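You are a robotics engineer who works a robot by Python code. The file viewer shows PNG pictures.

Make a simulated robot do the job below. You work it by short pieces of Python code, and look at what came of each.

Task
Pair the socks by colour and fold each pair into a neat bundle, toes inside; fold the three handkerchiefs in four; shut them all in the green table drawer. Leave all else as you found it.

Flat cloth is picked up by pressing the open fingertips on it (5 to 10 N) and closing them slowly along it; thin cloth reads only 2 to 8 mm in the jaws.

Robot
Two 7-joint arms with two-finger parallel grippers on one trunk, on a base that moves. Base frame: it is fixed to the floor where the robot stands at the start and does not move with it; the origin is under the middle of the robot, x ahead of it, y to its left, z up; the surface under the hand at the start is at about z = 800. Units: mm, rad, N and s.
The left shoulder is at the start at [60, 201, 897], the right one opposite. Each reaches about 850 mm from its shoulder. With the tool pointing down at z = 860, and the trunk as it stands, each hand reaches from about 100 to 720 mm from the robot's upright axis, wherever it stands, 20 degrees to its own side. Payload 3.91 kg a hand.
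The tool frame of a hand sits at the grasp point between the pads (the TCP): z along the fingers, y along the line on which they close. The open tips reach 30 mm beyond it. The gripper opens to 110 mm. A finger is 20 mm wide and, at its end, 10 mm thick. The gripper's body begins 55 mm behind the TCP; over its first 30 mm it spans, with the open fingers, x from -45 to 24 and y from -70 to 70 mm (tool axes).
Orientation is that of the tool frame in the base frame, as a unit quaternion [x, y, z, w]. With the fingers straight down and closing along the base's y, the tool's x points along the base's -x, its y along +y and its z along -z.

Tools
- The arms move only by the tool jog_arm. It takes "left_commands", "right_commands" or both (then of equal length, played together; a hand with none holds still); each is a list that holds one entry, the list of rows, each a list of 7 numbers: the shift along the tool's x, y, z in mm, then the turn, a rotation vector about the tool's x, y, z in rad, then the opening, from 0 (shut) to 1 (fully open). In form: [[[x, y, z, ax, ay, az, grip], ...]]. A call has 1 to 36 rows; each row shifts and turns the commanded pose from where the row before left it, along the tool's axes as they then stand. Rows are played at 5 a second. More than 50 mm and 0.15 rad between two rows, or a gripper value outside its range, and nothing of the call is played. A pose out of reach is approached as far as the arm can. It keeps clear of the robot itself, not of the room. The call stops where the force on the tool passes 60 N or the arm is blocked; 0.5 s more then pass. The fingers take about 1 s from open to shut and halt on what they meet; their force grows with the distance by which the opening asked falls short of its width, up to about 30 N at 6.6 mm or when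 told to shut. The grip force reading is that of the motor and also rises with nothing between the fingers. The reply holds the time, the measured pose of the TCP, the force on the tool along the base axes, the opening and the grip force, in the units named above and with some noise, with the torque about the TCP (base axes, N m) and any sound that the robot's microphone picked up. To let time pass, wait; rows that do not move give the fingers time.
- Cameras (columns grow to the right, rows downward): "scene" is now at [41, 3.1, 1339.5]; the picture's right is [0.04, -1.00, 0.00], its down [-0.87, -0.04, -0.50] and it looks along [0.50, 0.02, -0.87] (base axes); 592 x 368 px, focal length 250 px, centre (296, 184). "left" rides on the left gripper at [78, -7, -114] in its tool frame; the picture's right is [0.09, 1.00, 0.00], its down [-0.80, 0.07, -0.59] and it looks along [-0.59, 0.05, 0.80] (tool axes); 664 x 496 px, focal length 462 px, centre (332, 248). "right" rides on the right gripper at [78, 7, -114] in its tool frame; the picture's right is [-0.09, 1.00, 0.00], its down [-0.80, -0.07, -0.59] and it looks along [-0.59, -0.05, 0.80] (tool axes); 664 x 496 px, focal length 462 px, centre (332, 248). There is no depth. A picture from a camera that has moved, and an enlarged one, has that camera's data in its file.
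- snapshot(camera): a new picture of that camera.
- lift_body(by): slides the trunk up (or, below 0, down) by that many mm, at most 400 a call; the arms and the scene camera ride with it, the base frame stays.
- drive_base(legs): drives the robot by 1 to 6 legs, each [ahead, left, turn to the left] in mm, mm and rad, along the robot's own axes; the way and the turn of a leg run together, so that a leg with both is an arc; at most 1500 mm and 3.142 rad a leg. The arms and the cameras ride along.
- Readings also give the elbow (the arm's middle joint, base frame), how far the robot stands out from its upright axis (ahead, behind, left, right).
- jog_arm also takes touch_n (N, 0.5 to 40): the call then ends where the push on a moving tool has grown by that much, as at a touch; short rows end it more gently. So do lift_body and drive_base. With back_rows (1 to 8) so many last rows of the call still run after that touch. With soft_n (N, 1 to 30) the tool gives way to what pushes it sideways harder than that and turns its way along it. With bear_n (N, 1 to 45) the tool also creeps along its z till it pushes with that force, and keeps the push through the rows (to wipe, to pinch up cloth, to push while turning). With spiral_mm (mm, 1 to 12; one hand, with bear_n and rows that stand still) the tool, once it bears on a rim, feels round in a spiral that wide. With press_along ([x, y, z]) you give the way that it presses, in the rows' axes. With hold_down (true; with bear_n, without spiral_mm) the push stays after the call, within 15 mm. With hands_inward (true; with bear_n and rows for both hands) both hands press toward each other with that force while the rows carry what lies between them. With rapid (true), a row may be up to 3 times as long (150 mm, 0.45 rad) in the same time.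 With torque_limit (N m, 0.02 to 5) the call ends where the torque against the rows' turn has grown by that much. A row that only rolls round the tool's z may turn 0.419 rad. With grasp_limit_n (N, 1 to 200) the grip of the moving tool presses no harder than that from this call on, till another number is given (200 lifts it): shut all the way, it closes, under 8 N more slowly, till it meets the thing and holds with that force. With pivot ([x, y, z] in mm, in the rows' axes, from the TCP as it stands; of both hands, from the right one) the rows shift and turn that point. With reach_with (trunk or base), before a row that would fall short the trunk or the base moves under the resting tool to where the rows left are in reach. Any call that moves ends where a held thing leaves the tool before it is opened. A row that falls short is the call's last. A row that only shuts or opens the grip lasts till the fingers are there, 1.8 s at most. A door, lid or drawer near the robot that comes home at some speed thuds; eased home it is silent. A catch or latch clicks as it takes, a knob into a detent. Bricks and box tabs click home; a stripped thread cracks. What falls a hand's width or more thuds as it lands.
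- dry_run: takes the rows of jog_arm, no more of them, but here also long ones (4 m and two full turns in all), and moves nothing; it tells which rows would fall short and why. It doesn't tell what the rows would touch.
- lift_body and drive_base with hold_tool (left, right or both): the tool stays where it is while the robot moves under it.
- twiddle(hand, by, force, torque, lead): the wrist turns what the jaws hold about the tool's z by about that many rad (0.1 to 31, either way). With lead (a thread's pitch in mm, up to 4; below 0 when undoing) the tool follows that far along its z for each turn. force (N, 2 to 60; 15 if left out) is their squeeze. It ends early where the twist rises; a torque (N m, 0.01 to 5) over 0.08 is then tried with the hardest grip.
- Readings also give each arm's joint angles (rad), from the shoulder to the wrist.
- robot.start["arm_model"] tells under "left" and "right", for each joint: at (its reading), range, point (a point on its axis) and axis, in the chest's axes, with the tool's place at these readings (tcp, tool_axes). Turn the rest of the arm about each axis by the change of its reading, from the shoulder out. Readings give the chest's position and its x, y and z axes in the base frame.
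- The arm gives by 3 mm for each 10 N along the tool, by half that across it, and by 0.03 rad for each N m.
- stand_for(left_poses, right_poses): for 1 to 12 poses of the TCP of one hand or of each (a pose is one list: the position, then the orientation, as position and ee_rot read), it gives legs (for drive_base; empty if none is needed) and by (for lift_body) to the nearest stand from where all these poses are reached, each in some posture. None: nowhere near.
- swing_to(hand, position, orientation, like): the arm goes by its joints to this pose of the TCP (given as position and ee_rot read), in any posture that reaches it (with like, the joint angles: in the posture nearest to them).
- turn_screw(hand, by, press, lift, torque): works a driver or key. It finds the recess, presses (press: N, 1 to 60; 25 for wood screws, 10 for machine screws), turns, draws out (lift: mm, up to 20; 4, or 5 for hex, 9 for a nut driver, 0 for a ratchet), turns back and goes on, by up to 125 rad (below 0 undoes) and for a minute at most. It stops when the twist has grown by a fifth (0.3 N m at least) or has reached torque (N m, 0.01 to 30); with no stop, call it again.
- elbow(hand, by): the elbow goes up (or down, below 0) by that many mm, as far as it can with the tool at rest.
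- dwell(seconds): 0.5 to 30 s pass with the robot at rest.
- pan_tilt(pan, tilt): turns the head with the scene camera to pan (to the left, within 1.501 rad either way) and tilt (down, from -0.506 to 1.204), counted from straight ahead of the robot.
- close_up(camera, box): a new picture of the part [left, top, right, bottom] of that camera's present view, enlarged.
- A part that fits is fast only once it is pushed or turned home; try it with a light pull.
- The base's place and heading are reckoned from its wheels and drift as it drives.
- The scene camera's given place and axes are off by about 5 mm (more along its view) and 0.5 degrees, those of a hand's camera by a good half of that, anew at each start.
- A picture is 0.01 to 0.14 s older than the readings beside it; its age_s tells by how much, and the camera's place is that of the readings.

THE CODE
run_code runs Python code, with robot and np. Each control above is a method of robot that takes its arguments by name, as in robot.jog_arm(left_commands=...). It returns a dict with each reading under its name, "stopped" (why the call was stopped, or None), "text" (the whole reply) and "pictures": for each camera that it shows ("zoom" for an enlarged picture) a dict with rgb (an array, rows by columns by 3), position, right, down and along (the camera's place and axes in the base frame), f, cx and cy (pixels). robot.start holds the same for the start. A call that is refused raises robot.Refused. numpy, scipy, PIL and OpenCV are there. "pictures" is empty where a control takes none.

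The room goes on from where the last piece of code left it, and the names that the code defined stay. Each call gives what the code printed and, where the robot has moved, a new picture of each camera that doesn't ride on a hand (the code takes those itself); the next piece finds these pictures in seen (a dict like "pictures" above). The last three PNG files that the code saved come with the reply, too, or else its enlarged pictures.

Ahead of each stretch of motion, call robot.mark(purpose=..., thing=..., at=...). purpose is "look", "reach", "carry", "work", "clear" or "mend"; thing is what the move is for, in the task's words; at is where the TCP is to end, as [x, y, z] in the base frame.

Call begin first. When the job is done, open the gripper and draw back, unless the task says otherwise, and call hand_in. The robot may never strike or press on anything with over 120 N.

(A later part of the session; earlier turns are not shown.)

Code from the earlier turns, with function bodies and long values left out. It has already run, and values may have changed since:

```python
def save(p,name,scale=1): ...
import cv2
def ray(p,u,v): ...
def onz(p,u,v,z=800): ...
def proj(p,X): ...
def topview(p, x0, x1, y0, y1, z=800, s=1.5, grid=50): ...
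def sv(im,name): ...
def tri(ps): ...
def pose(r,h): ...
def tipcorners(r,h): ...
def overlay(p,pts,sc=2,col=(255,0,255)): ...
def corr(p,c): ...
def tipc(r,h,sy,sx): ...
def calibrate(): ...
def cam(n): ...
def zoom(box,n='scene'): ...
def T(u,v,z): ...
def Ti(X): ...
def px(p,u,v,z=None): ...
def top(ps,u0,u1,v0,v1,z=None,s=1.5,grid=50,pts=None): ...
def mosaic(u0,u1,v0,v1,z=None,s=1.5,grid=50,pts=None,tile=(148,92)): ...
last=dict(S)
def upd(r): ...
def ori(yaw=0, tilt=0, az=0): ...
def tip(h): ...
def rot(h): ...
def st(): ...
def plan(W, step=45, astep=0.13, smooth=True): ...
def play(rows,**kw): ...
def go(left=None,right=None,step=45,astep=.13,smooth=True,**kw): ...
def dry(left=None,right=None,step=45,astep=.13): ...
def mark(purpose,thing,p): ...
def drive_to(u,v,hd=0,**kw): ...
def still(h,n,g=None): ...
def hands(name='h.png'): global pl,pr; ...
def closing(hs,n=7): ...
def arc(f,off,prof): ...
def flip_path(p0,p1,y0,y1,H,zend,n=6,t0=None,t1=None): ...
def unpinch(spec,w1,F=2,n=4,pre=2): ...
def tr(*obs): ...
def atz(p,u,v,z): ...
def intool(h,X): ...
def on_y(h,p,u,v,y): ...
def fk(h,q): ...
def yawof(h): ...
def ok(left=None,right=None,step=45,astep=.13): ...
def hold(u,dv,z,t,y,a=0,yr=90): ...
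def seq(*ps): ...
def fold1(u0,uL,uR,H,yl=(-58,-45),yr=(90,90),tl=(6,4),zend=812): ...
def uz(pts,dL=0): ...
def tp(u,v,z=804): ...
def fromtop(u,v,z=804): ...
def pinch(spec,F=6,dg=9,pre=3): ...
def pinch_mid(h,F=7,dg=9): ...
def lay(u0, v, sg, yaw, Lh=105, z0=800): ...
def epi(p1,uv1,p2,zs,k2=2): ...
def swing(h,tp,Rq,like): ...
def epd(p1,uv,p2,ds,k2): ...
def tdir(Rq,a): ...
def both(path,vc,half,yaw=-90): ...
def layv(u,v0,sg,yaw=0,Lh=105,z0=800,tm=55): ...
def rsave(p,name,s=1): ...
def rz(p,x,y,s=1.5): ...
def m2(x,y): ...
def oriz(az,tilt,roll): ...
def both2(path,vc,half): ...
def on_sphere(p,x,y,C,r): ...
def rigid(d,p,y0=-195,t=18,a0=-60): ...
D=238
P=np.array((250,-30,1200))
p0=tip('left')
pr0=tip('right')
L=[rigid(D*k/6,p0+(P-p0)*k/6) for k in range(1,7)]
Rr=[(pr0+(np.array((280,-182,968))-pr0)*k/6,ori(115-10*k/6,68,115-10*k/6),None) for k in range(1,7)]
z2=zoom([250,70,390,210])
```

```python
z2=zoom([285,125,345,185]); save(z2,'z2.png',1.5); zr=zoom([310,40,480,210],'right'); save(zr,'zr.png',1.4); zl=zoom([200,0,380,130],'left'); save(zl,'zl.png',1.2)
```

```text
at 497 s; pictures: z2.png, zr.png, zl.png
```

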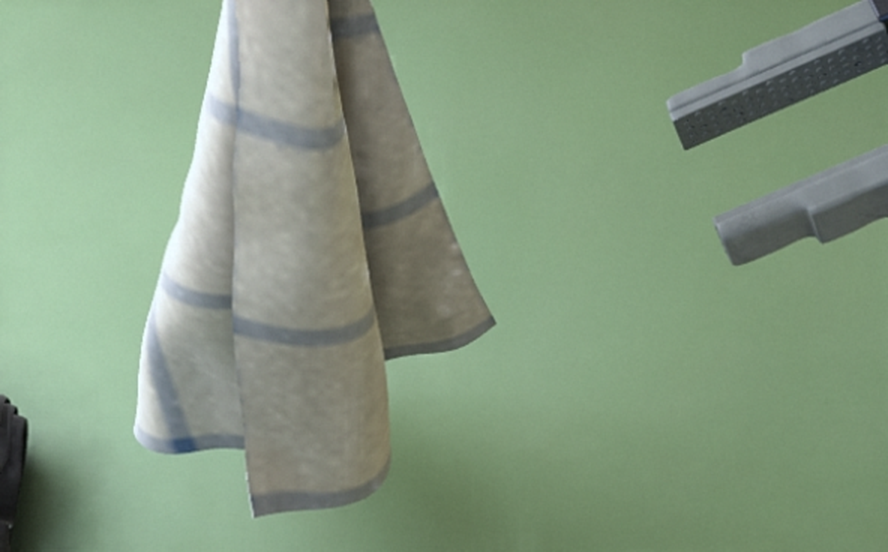

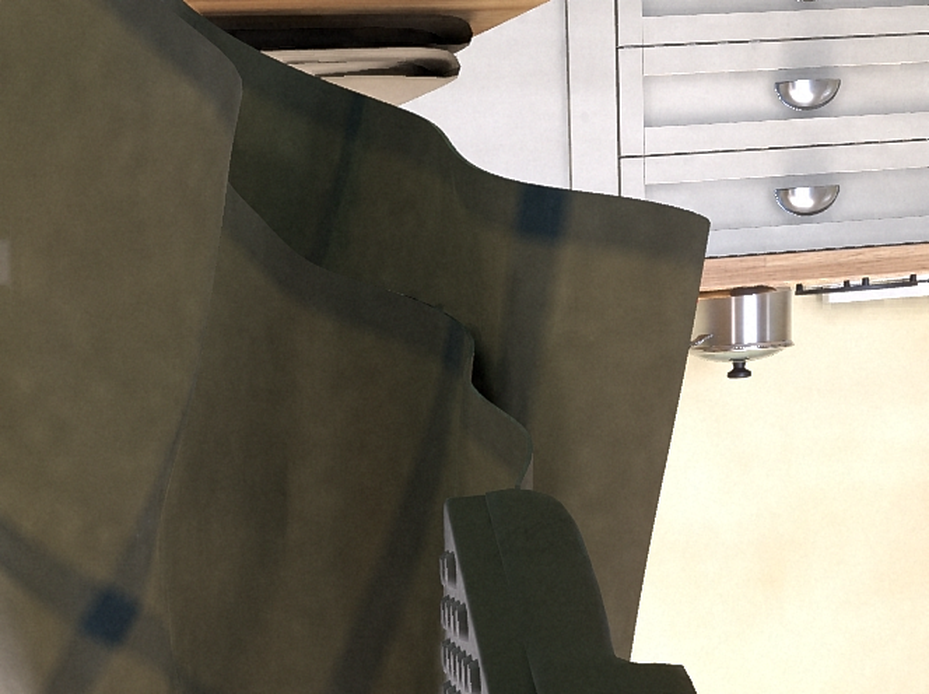

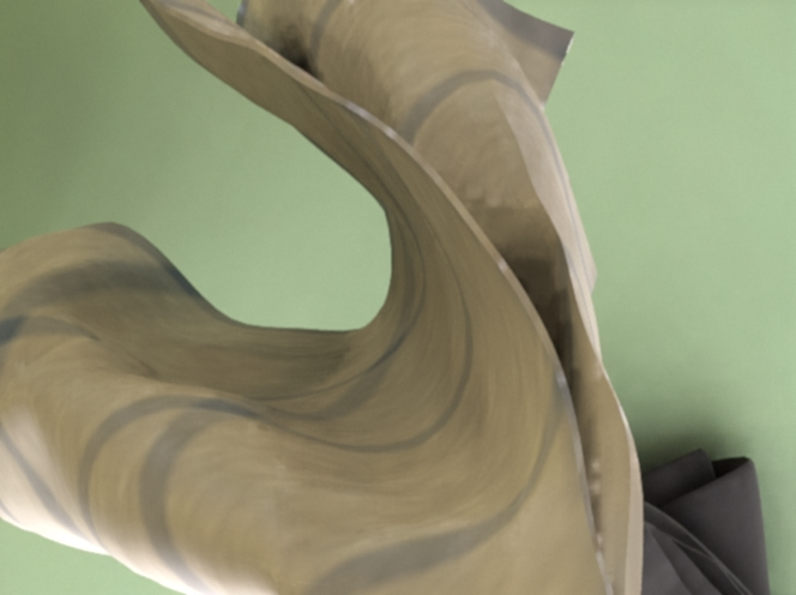

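```python
def bright(p,s,name,g=.55,pts=()):
    a=(255*(np.asarray(p['rgb'])/255.)**g*1.15).clip(0,255).astype(np.uint8)
    a=cv2.resize(a,None,fx=s,fy=s,interpolation=cv2.INTER_CUBIC)
    for X in pts:
        q=(proj(p,T(*X))*s).astype(int); cv2.circle(a,(int(q[0]),int(q[1])),2,(255,0,0),-1)
    sv(a,name)
pts=[px(z2,495/1.5,322/1.5,zz) for zz in range(920,990,10)]
print(np.round(pts))
pr=cam('right'); zr=zoom([340,80,460,230],'right'); bright(zr,1.5,'zr.png',pts=pts)
pl=cam('left'); print([proj(pl,T(*X)).round() for X in pts])
```

```text
[[ 257. -118.  920.]
 [ 250. -117.  930.]
 [ 243. -116.  940.]
 [ 236. -115.  950.]
 [ 229. -114.  960.]
 [ 222. -113.  970.]
 [ 215. -112.  980.]]
[array([168.,  13.]), array([174.,   7.]), array([180.,   0.]), array([187.,  -7.]), array([194., -15.]), array([202., -23.]), array([210., -31.])]
at 497 s; pictures: zr.png
```

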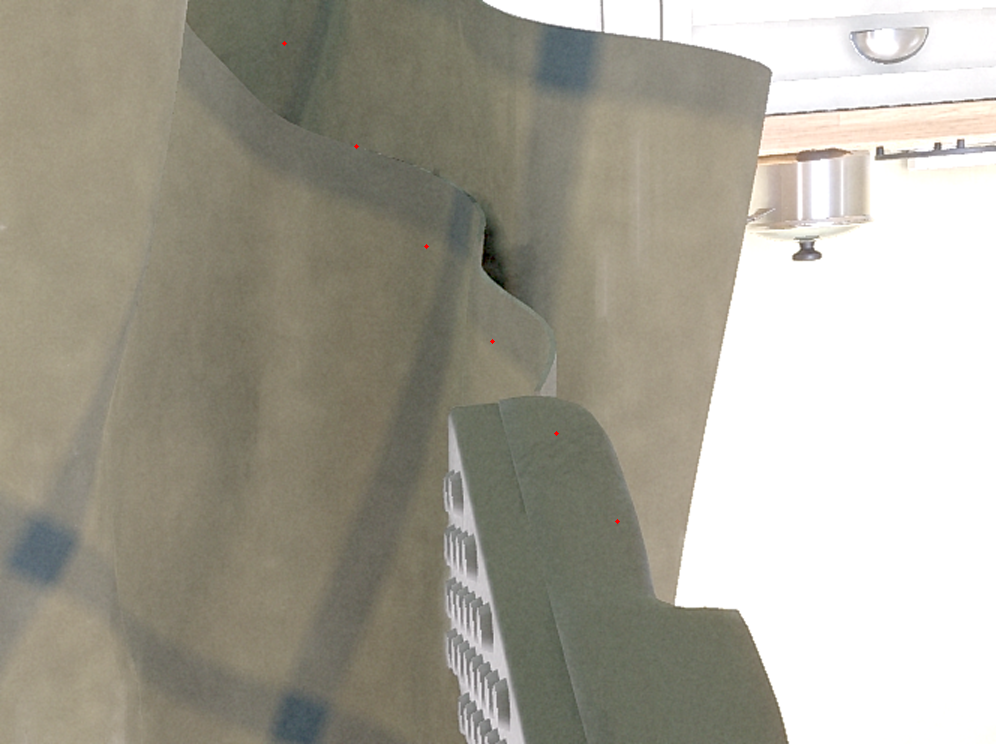

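```python
Rr=[((238,-150,975),ori(100,70,100),36,3)]
if ok(right=Rr):
    mark('mend','white handkerchief',(232,-100,962)); go(right=Rr); st()
    z2=zoom([285,125,345,185]); save(z2,'z2.png',1.5); zr=zoom([230,30,430,230],'right'); bright(zr,1.5,'zr.png')
```

```text
left tip [ 249.6  -30.  1201. ] z [-0.31  0.01 -0.95] w 1.8 gf 30.0 F [0.9 0.3 0.6] elb [  35.   95. 1390.] q [-0.55  0.85 -0.17  0.75 -0.07  1.97  1.21]
right tip [ 237.4 -149.5  974.9] z [-0.16  0.93 -0.34] w 37.0 gf 0.0 F [-0.8 -1.8 -2.3] elb [  62. -449. 1271.] q [ 0.49  0.97  0.34  1.5   0.53  1.19 -2.27]
t 497.9 stopped None out [620.0, 290.0, 300.0, 470.0] base [-244.  -61.    0.] chest z 1135.5
at 498 s; pictures: scene, z2.png, zr.png
```

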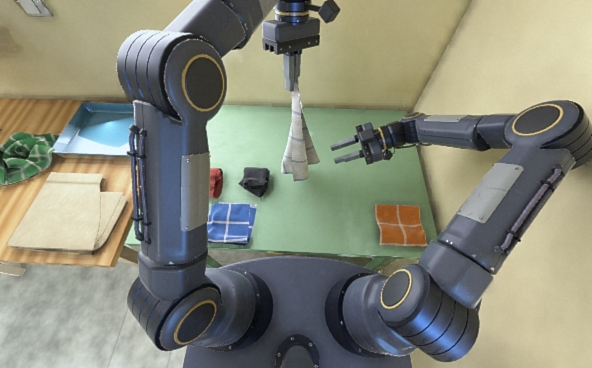

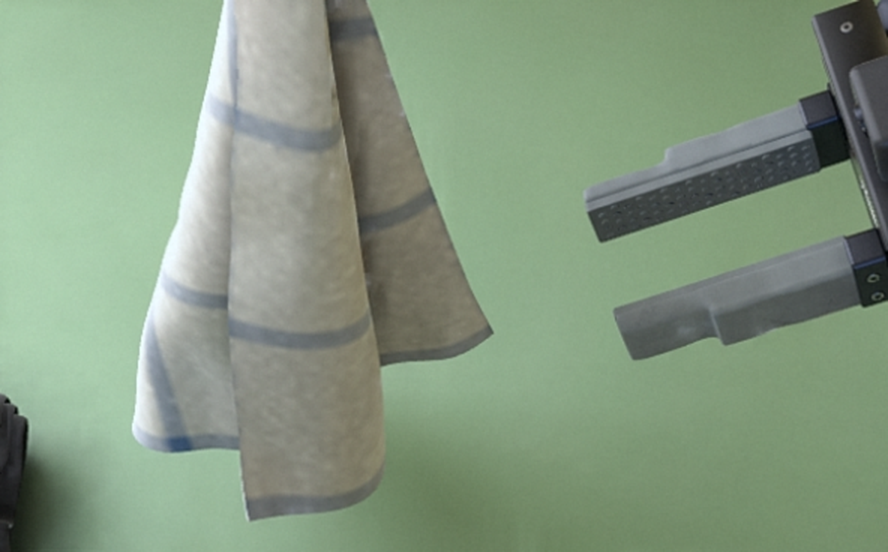

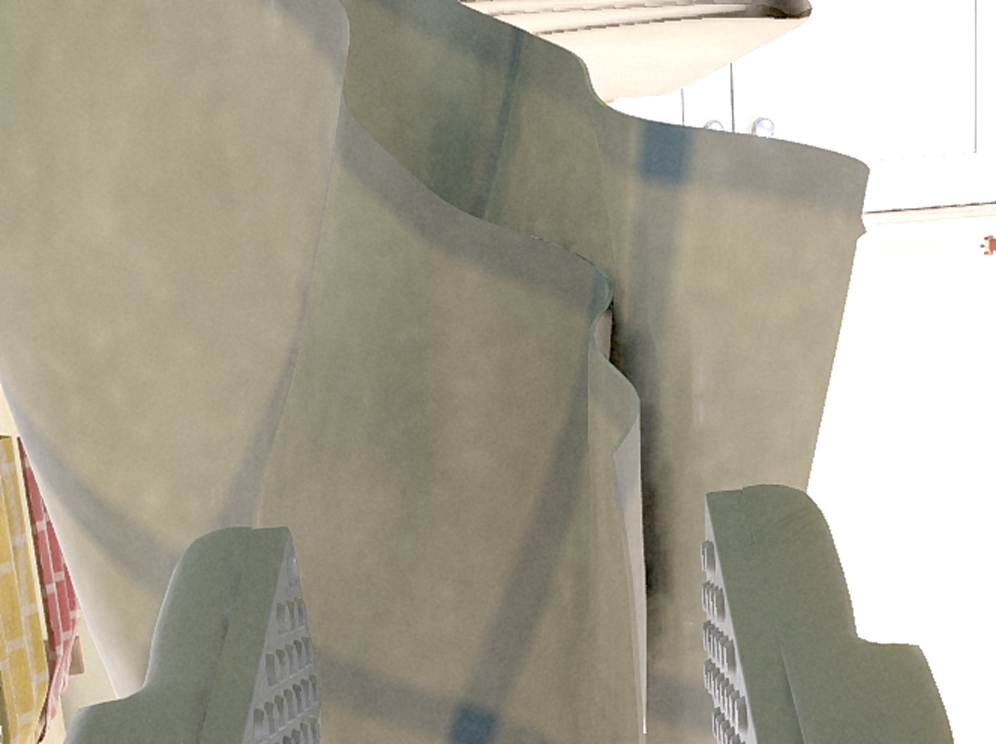

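```python
C,res=tr((z2,493/1.5,333/1.5),(zr,613/1.5,455/1.5)); print(C,res)
print(tr((z2,452/1.5,355/1.5),(zr,639/1.5,400/1.5)))
E=[X for X in on_sphere(z2,432/1.5,197/1.5,C,69)]; print(E)
Rq=ori(100,72,100); g=C+tdir(Rq,[-11,1.5,13]); zt=tdir(Rq,[0,0,1]); print(g)
W=[(g-zt*30,Rq,28,2),(g,Rq,28,3)]
if ok(right=W):
    mark('mend','white handkerchief',g); go(right=W); st()
    z2=zoom([285,125,345,185]); save(z2,'z2.png',1.5); zr=zoom([230,70,430,270],'right'); bright(zr,1.5,'zr.png')
```

```text
[ 220.6 -113.   965.3] [array([0.1, 1.2]), array([-2.7,  2.2])]
(array([ 214.6, -100. ,  960.4]), [array([0.2, 1.8]), array([-3.9,  3.1])])
[array([ 225.7,  -89.4, 1029.9]), array([285.8, -94.1, 953.1])]
[216.38558575 -97.73702482 971.74440075]
left tip [ 249.7  -30.  1201. ] z [-0.31  0.01 -0.95] w 1.8 gf 29.6 F [0.9 0.2 0.6] elb [  35.   95. 1390.] q [-0.55  0.85 -0.17  0.75 -0.07  1.97  1.21]
right tip [216.6 -97.8 971.5] z [-0.17  0.94 -0.31] w 27.8 gf 0.0 F [-0.8 -2.2 -2.6] elb [  70. -441. 1266.] q [ 0.46  0.99  0.39  1.62  0.58  1.05 -2.3 ]
t 499.5 stopped None out [620.0, 290.0, 300.0, 460.0] base [-244.  -61.    0.] chest z 1135.5
at 500 s; pictures: scene, z2.png, zr.png
```

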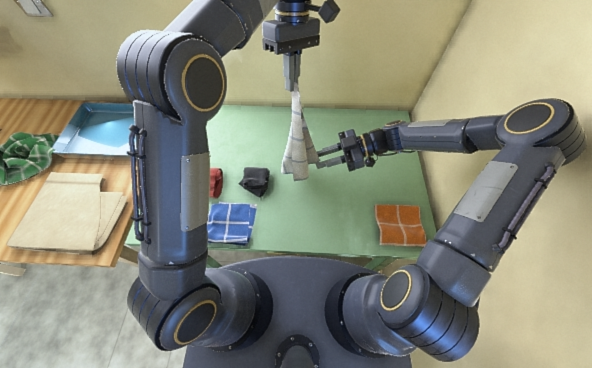

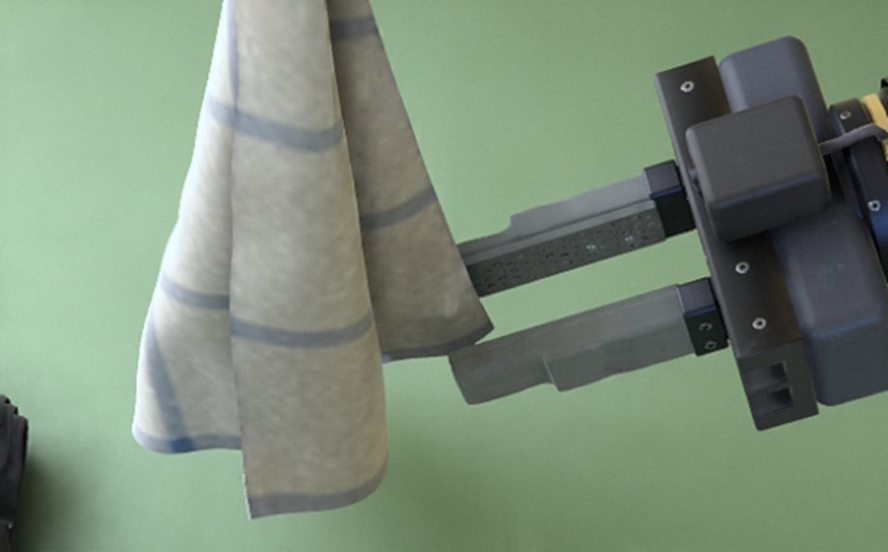

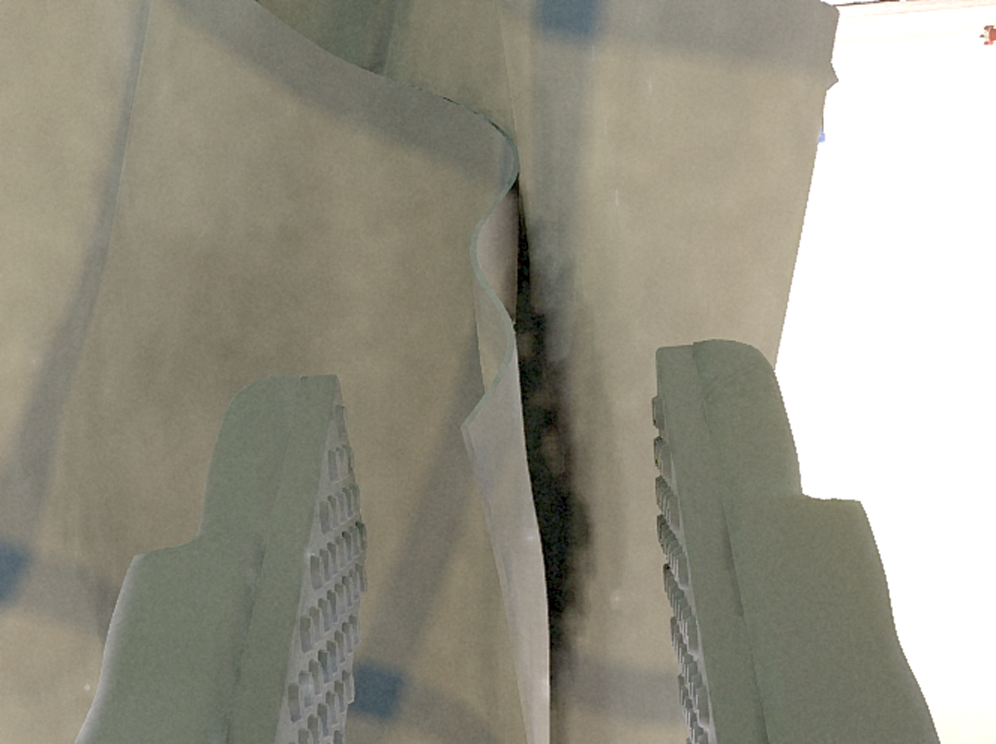

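```python
go(right=[(None,None,14,2),(None,None,0,2),(None,None,0,1)]); print(last['right_grip_width'])
L=[((300,-10,1150),ori(68,6,90),None),((368,6,1088),ori(90,27,0),None)]
Rr=[((290,-172,1020),ori(95,36,75),None),((368,-244,1088),ori(90,27,0),None)]
if last['right_grip_width']>1.0 and ok(left=L,right=Rr):
    mark('work','white handkerchief',L[-1][0]); go(left=L,right=Rr); st(); hands('h.png')
    z2=zoom([230,60,420,210]); save(z2,'z2.png',1.5)
```

```text
1.7
left tip [ 367.9    6.2 1087.9] z [ 0.46 -0.01 -0.89] w 1.8 gf 30.6 F [0.1 0.1 0.6] elb [ -14.   97. 1426.] q [-0.7   0.71 -0.48  1.45 -0.24  0.7   2.01]
right tip [ 367.4 -243.7 1088.8] z [ 0.46 -0.   -0.89] w 1.7 gf 29.4 F [ 0.9  0.  -0.6] elb [ -22. -291. 1432.] q [-0.42  0.55 -0.37  1.53 -0.31  0.66 -1.31]
t 504.4 stopped None out [620.0, 290.0, 300.0, 290.0] base [-244.  -61.    0.] chest z 1136.4
at 505 s; pictures: scene, h.png, z2.png
```

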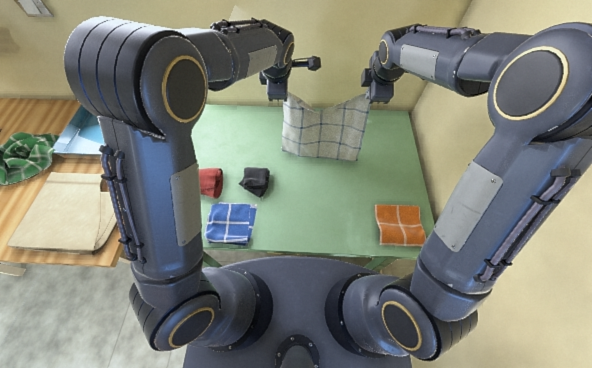

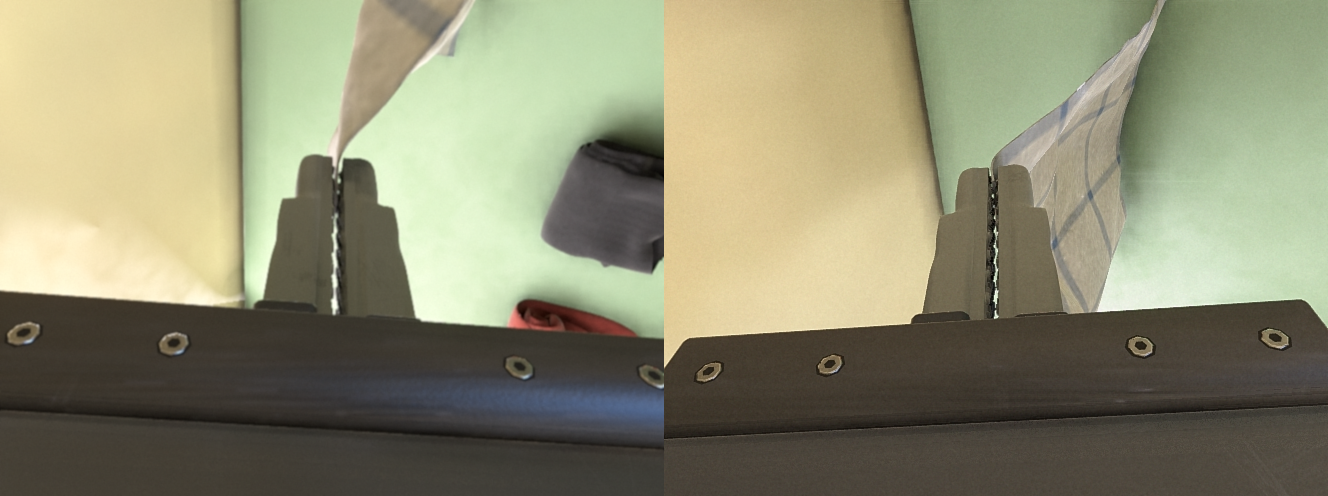

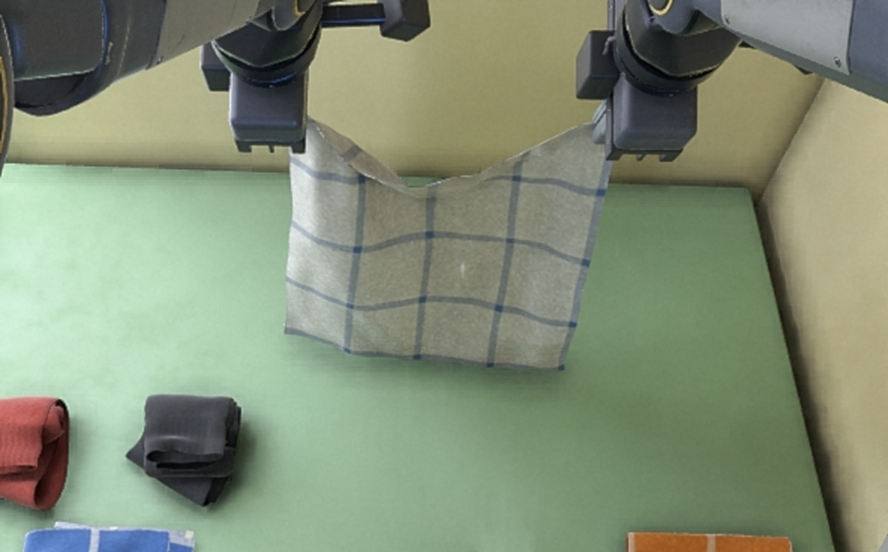

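```python
def both3(path,vc,half):
    L,Rr=both(path,vc,half,90); return L,Rr
path=[(352,1060,26),(295,1005,22),(210,925,15),(150,878,10),(98,836,4),(35,818,0)]
L,Rr=both3(path,[-119,-119,-119,-120,-122,-126],132.5)
fold=[(77,856,-2),(125,898,-7),(166,901,-13),(206,881,-19),(239,852,-26),(261,826,-31),(273,817,-33),(283,811,-33)]
L2,R2=both3(fold,-127,132.5)
a=ok(left=L,right=Rr,step=35); b=ok(left=L+L2,right=Rr+R2); print(a,b)
if a and b:
    mark('work','white handkerchief',L[-1][0]); go(left=L[:1],right=Rr[:1],step=15); st()
    z2=zoom([230,60,420,210]); save(z2,'z2.png',1.5)
```

```text
True True
left tip [ 352.1   13.1 1059.6] z [ 0.44  0.   -0.9 ] w 1.8 gf 30.0 F [0.1 0.1 0.7] elb [ -12.   99. 1425.] q [-0.69  0.71 -0.48  1.53 -0.27  0.64  2.06]
right tip [ 351.5 -251.  1059.5] z [ 0.44 -0.   -0.9 ] w 1.7 gf 29.9 F [ 1.   0.1 -0.3] elb [ -20. -295. 1430.] q [-0.39  0.55 -0.37  1.61 -0.32  0.6  -1.31]
t 508.2 stopped None out [610.0, 290.0, 300.0, 290.0] base [-244.  -61.    0.] chest z 1136.6
at 508 s; pictures: scene, z2.png
```

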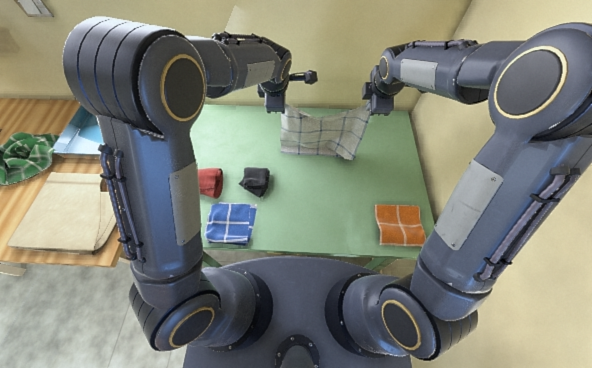

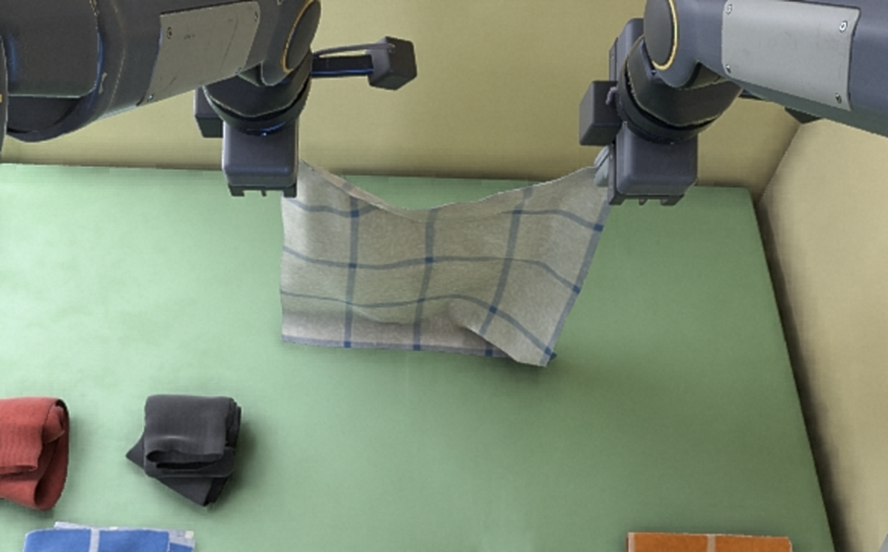

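```python
L,Rr=both3([(385,1098,27)],-120,136)
if ok(left=L,right=Rr):
    mark('mend','white handkerchief',L[-1][0]); go(left=L,right=Rr,step=14); st()
    z2=zoom([230,60,420,210]); save(z2,'z2.png',1.5); hands('h.png')
```

```text
left tip [ 385.3   16.3 1098.7] z [ 0.45  0.   -0.89] w 1.8 gf 30.1 F [0.1 0.1 0.8] elb [  -3.  103. 1420.] q [-0.64  0.72 -0.45  1.36 -0.25  0.76  1.98]
right tip [ 385.3 -256.2 1098. ] z [ 0.45  0.   -0.89] w 1.7 gf 29.9 F [ 1.   0.  -0.8] elb [ -10. -297. 1425.] q [-0.36  0.58 -0.33  1.43 -0.28  0.72 -1.36]
t 510.5 stopped None out [640.0, 290.0, 300.0, 300.0] base [-244.  -61.    0.] chest z 1136.5
at 511 s; pictures: scene, z2.png, h.png
```

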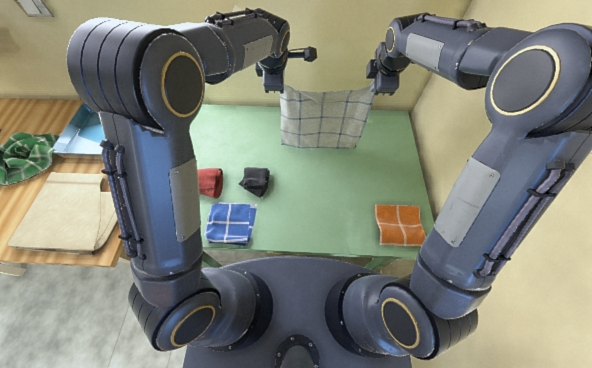

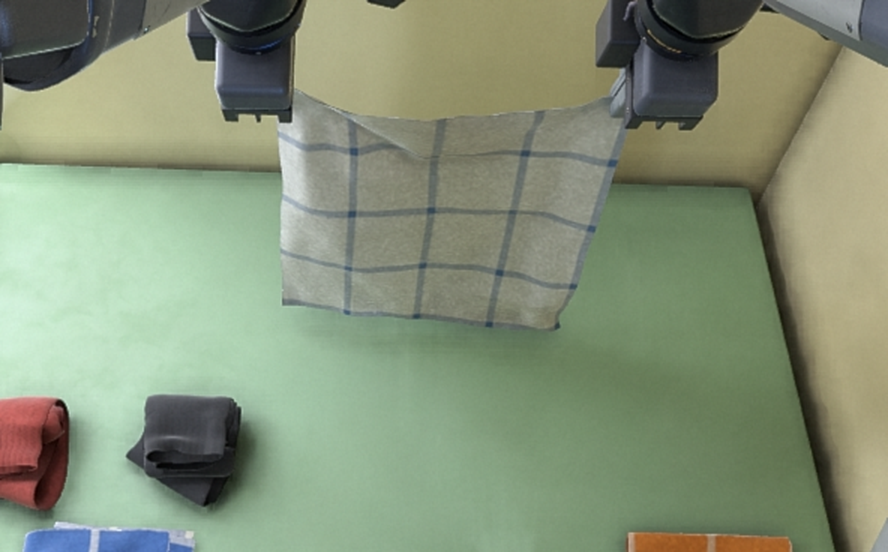

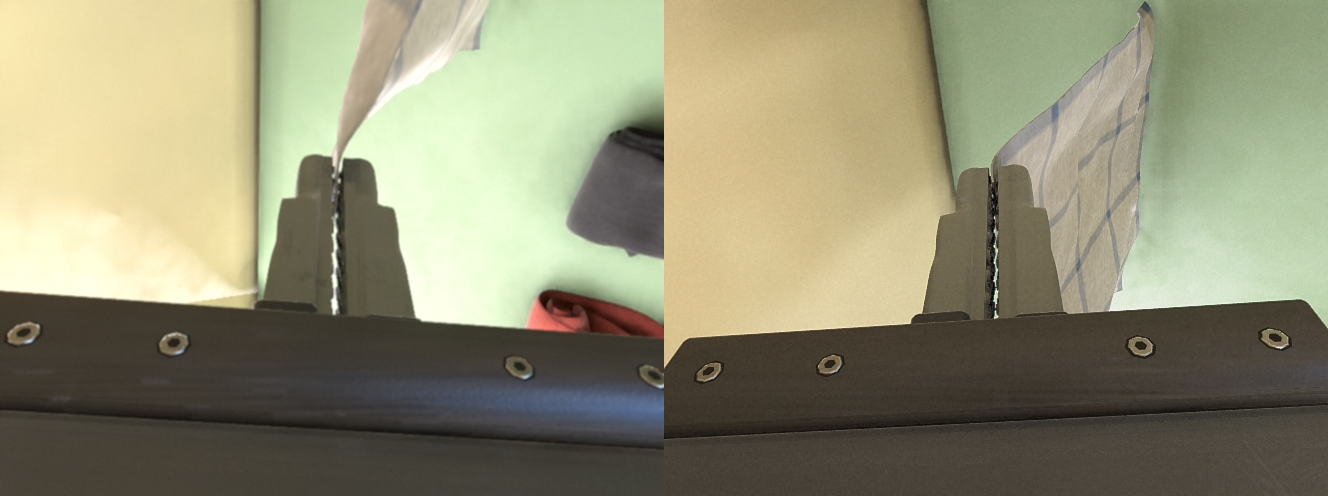

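```python
path=[(345,1084,26),(300,1055,23),(250,1005,19),(198,935,14),(148,880,9),(96,838,4),(32,818,0)]
L,Rr=both3(path,[-120,-120,-120,-120,-121,-123,-126],137)
if ok(left=L,right=Rr):
    mark('work','white handkerchief',L[-1][0]); go(left=L,right=Rr,step=35); st(); hands('h.png')
    sv(mosaic(-20,360,-330,100,s=2),'m.png')
```

```text
left tip [ 33.3   9.  816.7] z [ 0. -0. -1.] w 1.8 gf 30.4 F [0.6 0.2 0.7] elb [  29.   11. 1364.] q [-0.76  1.04 -0.34  2.31 -0.09  0.    2.21]
right tip [  31.5 -263.   818.9] z [-0.  0. -1.] w 1.7 gf 30.0 F [ 0.5  0.1 -0.2] elb [  66. -247. 1364.] q [-0.35  0.9  -0.52  2.43 -0.41 -0.13 -1.16]
t 517.5 stopped None out [380.0, 290.0, 300.0, 310.0] base [-244.  -61.    0.] chest z 1136.2
at 518 s; pictures: scene, h.png, m.png
```

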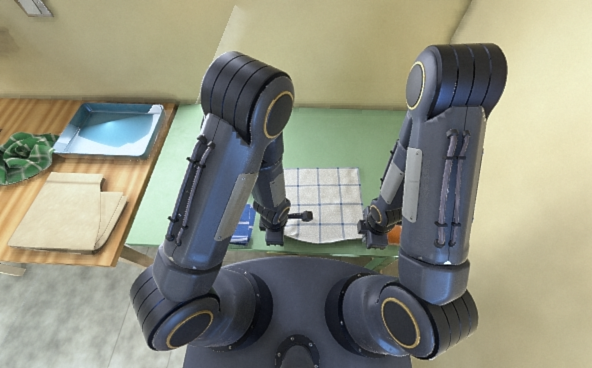

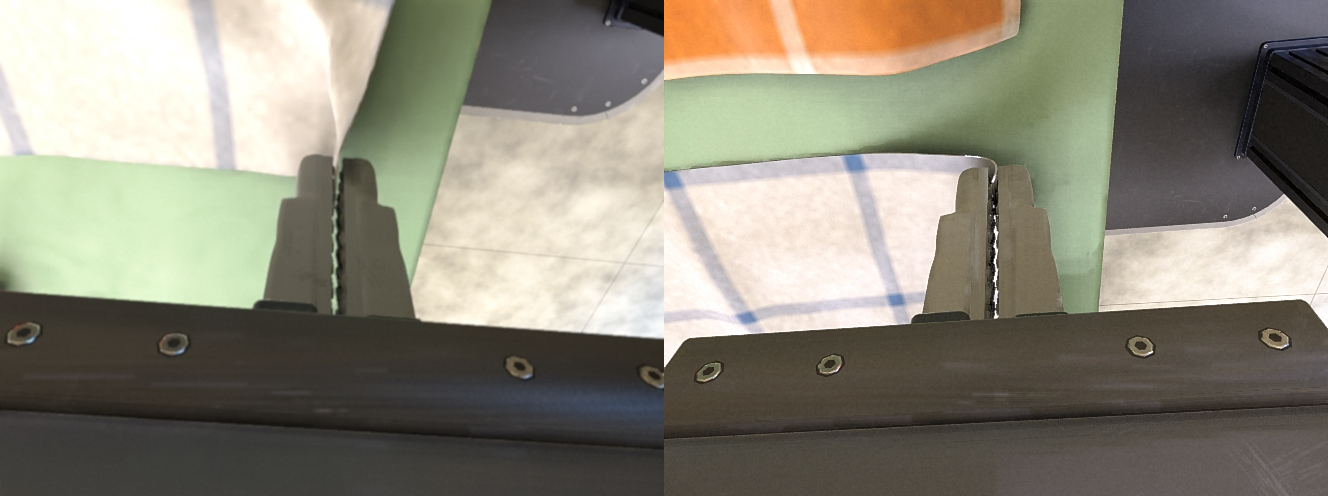

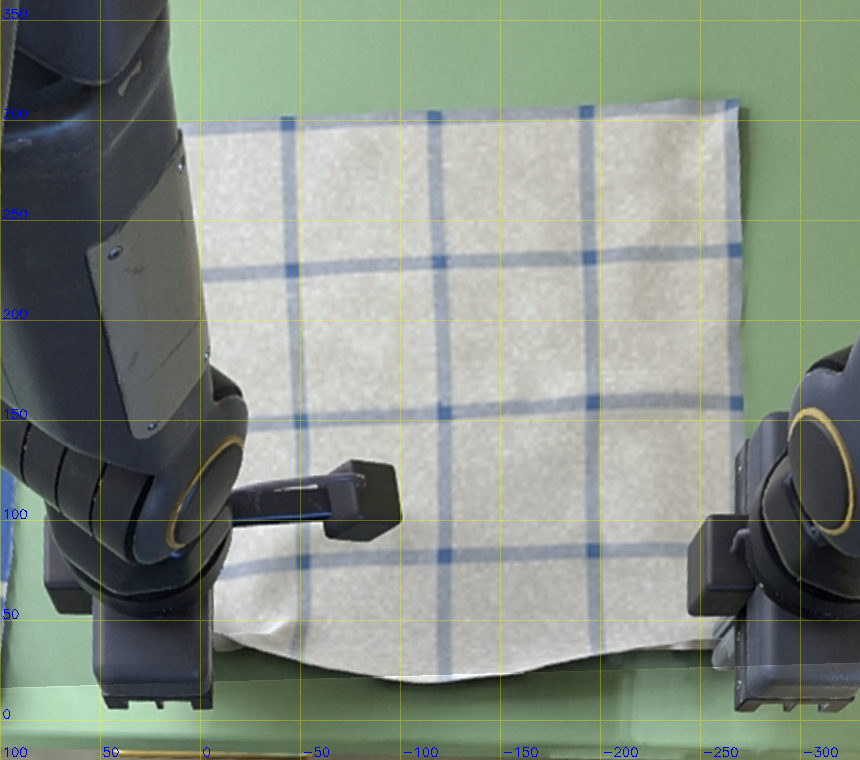

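```python
fold=[(74,856,-2),(122,898,-7),(163,901,-13),(203,881,-19),(236,852,-26),(258,826,-31),(270,817,-33),(280,811,-33)]
vc=[-126,-125,-124,-123,-122,-121,-121,-121]
L,_=both3(fold,vc,137)
sh=[3,7,11,14,17,19,19,19]; dz=[0,4,5,4,2,0,0,0]
_,Rr=both3([(u+s,z+d,t) for (u,z,t),s,d in zip(fold,sh,dz)],vc,137)
if ok(left=L,right=Rr):
    mark('work','white handkerchief',L[-1][0]); go(left=L,right=Rr,step=35); st(); hands('h.png')
    sv(mosaic(100,360,-330,100,s=2),'m.png')
```

```text
left tip [279.7  16.7 811.1] z [-0.54  0.   -0.84] w 1.8 gf 30.6 F [0.8 0.  0.7] elb [ 149.   93. 1175.] q [-0.18  1.52 -0.16  0.68 -0.07  1.57  1.82]
right tip [ 298.6 -257.6  810.7] z [-0.55  0.   -0.84] w 1.7 gf 29.9 F [-0.5 -0.4 -0.9] elb [ 153. -274. 1164.] q [ 0.01  1.48 -0.19  0.61 -0.15  1.63 -1.52]
t 521.6 stopped None out [720.0, 290.0, 290.0, 300.0] base [-244.  -61.    0.] chest z 1136.2
at 522 s; pictures: scene, h.png, m.png
```

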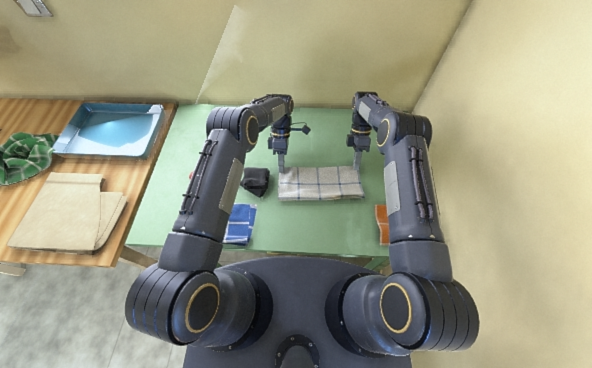

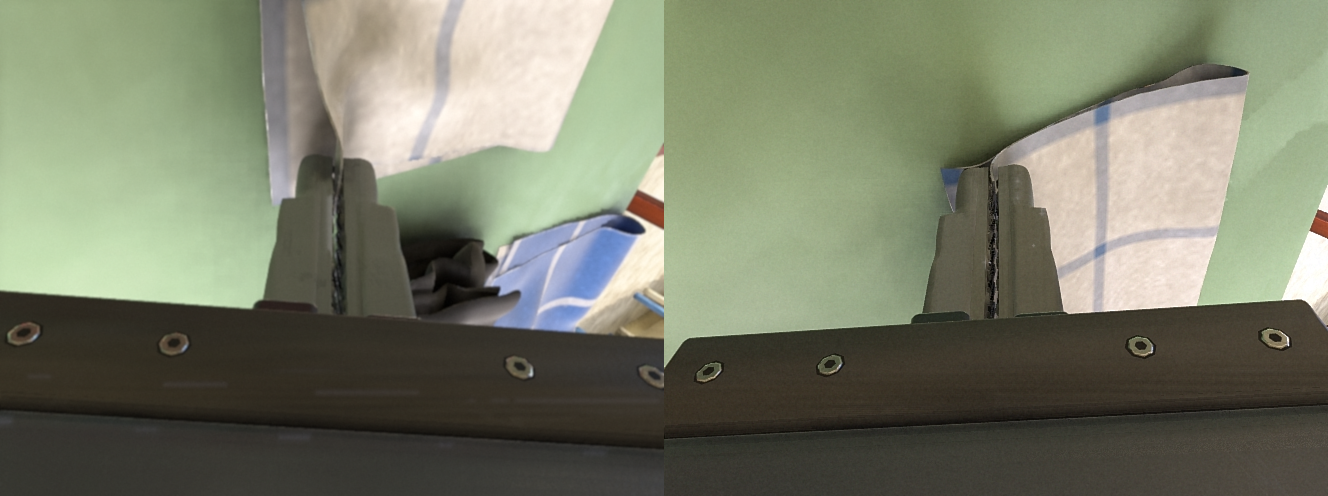

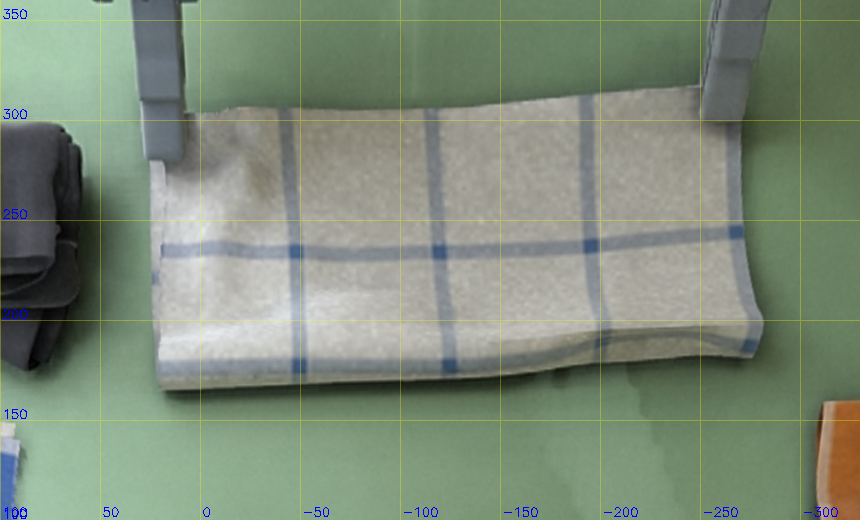

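```python
o=ori(90,33,180)
L=[((280,17,815),o,18,2),((305,17,850),o,22),((270,75,915),ori(50,12,180),30),((200,130,950),ori(10,10,0),40)]
Rr=[((299,-258,815),o,18,2),((322,-258,850),o,22),((292,-205,885),ori(46,12,180),55),((234,-128,858),ori(2,0,0),84)]
if ok(left=L,right=Rr):
    mark('clear','white handkerchief',Rr[-1][0]); go(left=L,right=Rr); st(); hands('h.png')
    sv(mosaic(100,360,-330,100,s=2),'m.png')
    sv(top([pr],130,340,-300,50,z=803,s=2.4,grid=20),'t.png')
```

```text
left tip [200.1 130.5 950.2] z [ 0.17  0.   -0.99] w 38.8 gf 0.0 F [0.5 0.4 0.6] elb [ -20.  220. 1423.] q [-0.16  0.51 -0.09  2.03 -0.65  0.55  0.78]
right tip [ 232.9 -127.4  858.2] z [ 0.01 -0.   -1.  ] w 83.9 gf 0.1 F [ 0.8  0.1 -0.4] elb [  54. -153. 1351.] q [-0.64  1.06 -0.52  1.68  0.21  0.59  0.11]
t 525.5 stopped None out [520.0, 290.0, 340.0, 300.0] base [-244.  -61.    0.] chest z 1136.3
at 525 s; pictures: scene, h.png, m.png, t.png
```

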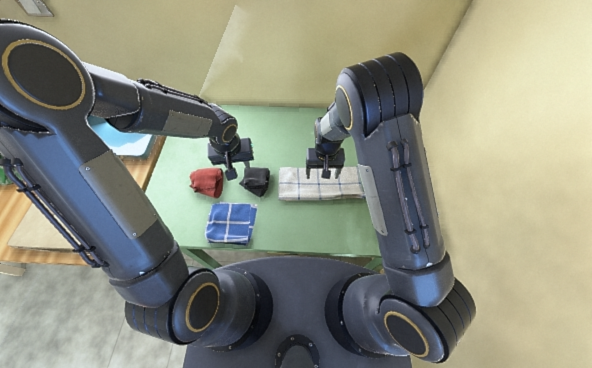

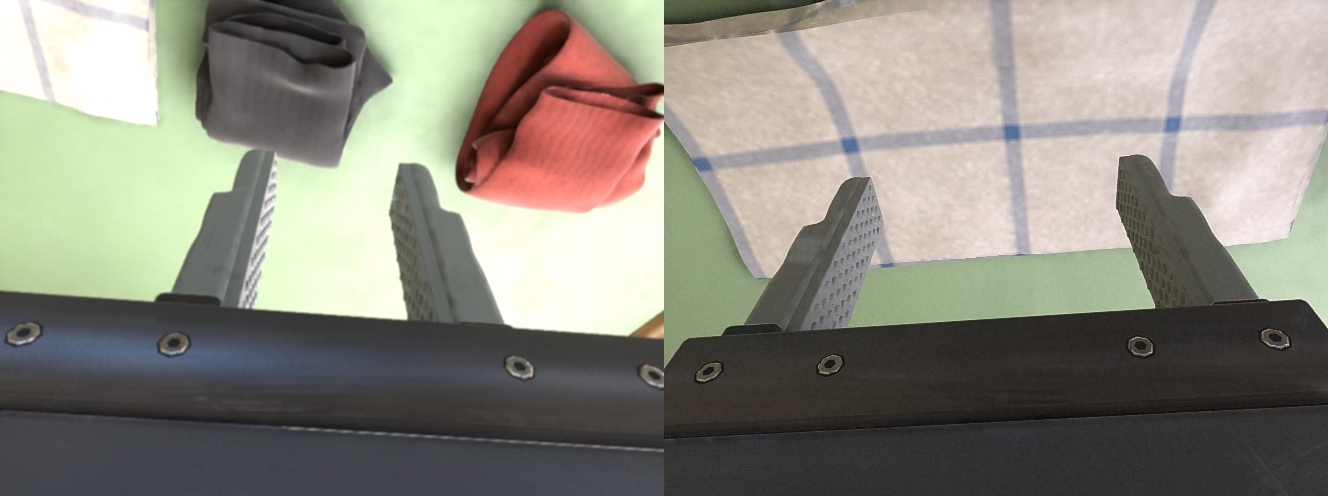

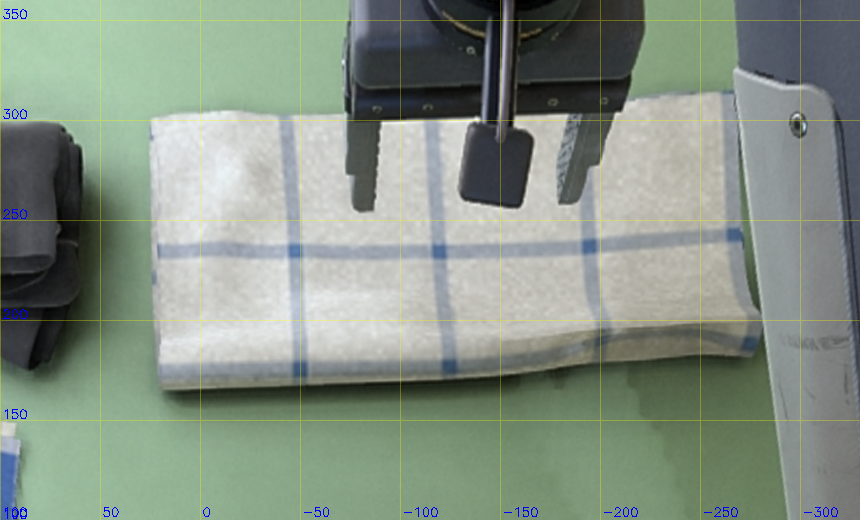

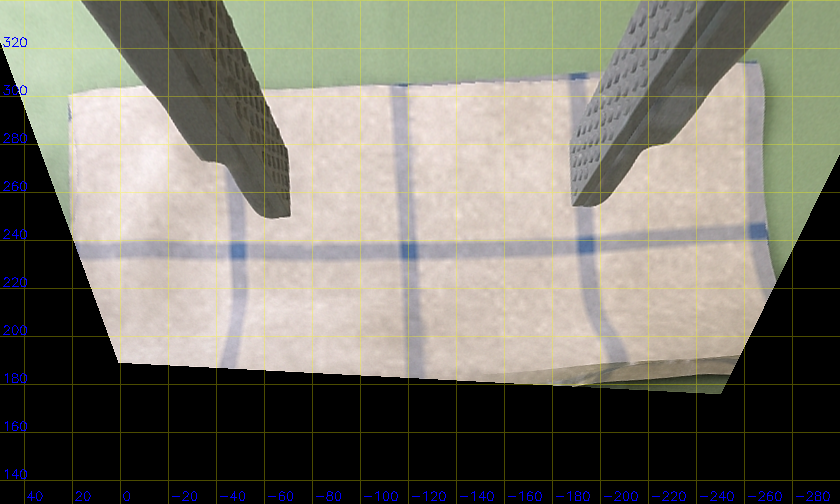

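```python
mark('reach','white handkerchief',(232,-130,803))
go(right=[((232,-130,812),ori(2,0,0),84,2),((232,-130,802.5),None,None,1)]); print(last['right_ft_force'],last['right_ft_torque'])
mark('work','white handkerchief',(232,-130,803))
pinch_mid('right',F=9); st(); print(last['right_ft_torque']); pr=cam('right'); save(pr,'pr.png'); z2=zoom([265,150,375,215]); save(z2,'z2.png',1.5)
```

```text
[-0.1, 0.5, 1.6] [-0.09, 0.08, -0.03]
left tip [200.3 130.  950.3] z [ 0.17  0.   -0.99] w 38.8 gf 0.0 F [0.5 0.2 0.9] elb [ -19.  219. 1422.] q [-0.16  0.51 -0.09  2.03 -0.65  0.55  0.78]
right tip [ 233.3 -130.7  801.8] z [ 0. -0. -1.] w 7.4 gf 14.5 F [-0.6 -0.8  7.4] elb [  84. -149. 1312.] q [-0.56  1.19 -0.48  1.63  0.22  0.5   0.1 ]
t 537.2 stopped None out [520.0, 290.0, 340.0, 300.0] base [-244.  -61.    0.] chest z 1136.3
[-0.05, 0.13, -0.01]
at 537 s; pictures: scene, pr.png, z2.png
```

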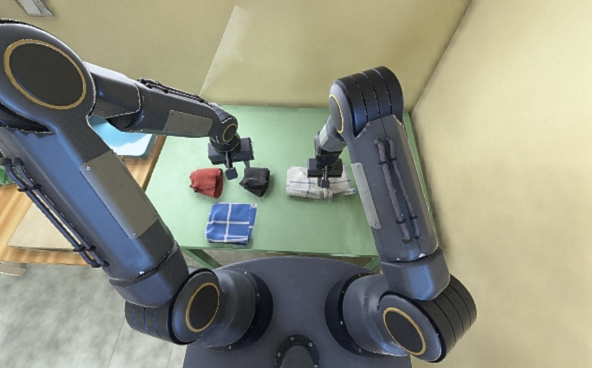

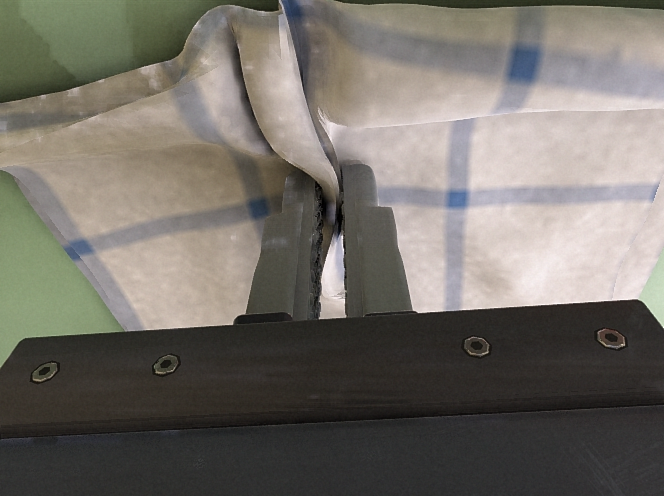

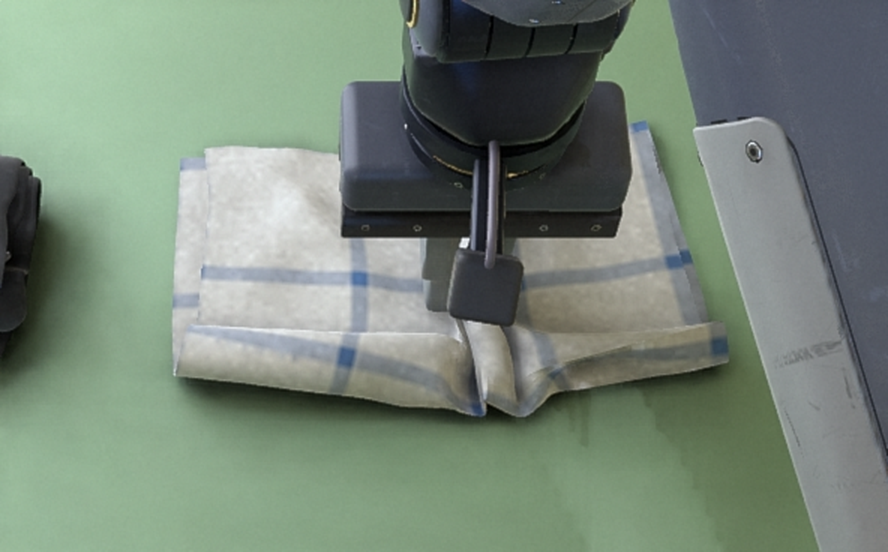

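```python
play({'right':still('right',4,0)}); st(); zr=zoom([230,60,430,300],'right'); bright(zr,1.4,'zr.png',g=.8)
```

```text
left tip [200.2 130.  950.4] z [ 0.17  0.   -0.99] w 38.8 gf 0.1 F [0.4 0.2 0.8] elb [ -20.  219. 1423.] q [-0.16  0.51 -0.09  2.03 -0.65  0.55  0.78]
right tip [ 233.4 -130.7  801.8] z [ 0. -0. -1.] w 7.4 gf 14.8 F [-0.2 -0.8  7. ] elb [  84. -149. 1312.] q [-0.56  1.19 -0.48  1.63  0.22  0.5   0.1 ]
t 538.1 stopped None out [520.0, 290.0, 340.0, 300.0] base [-244.  -61.    0.] chest z 1136.4
at 538 s; pictures: scene, zr.png
```

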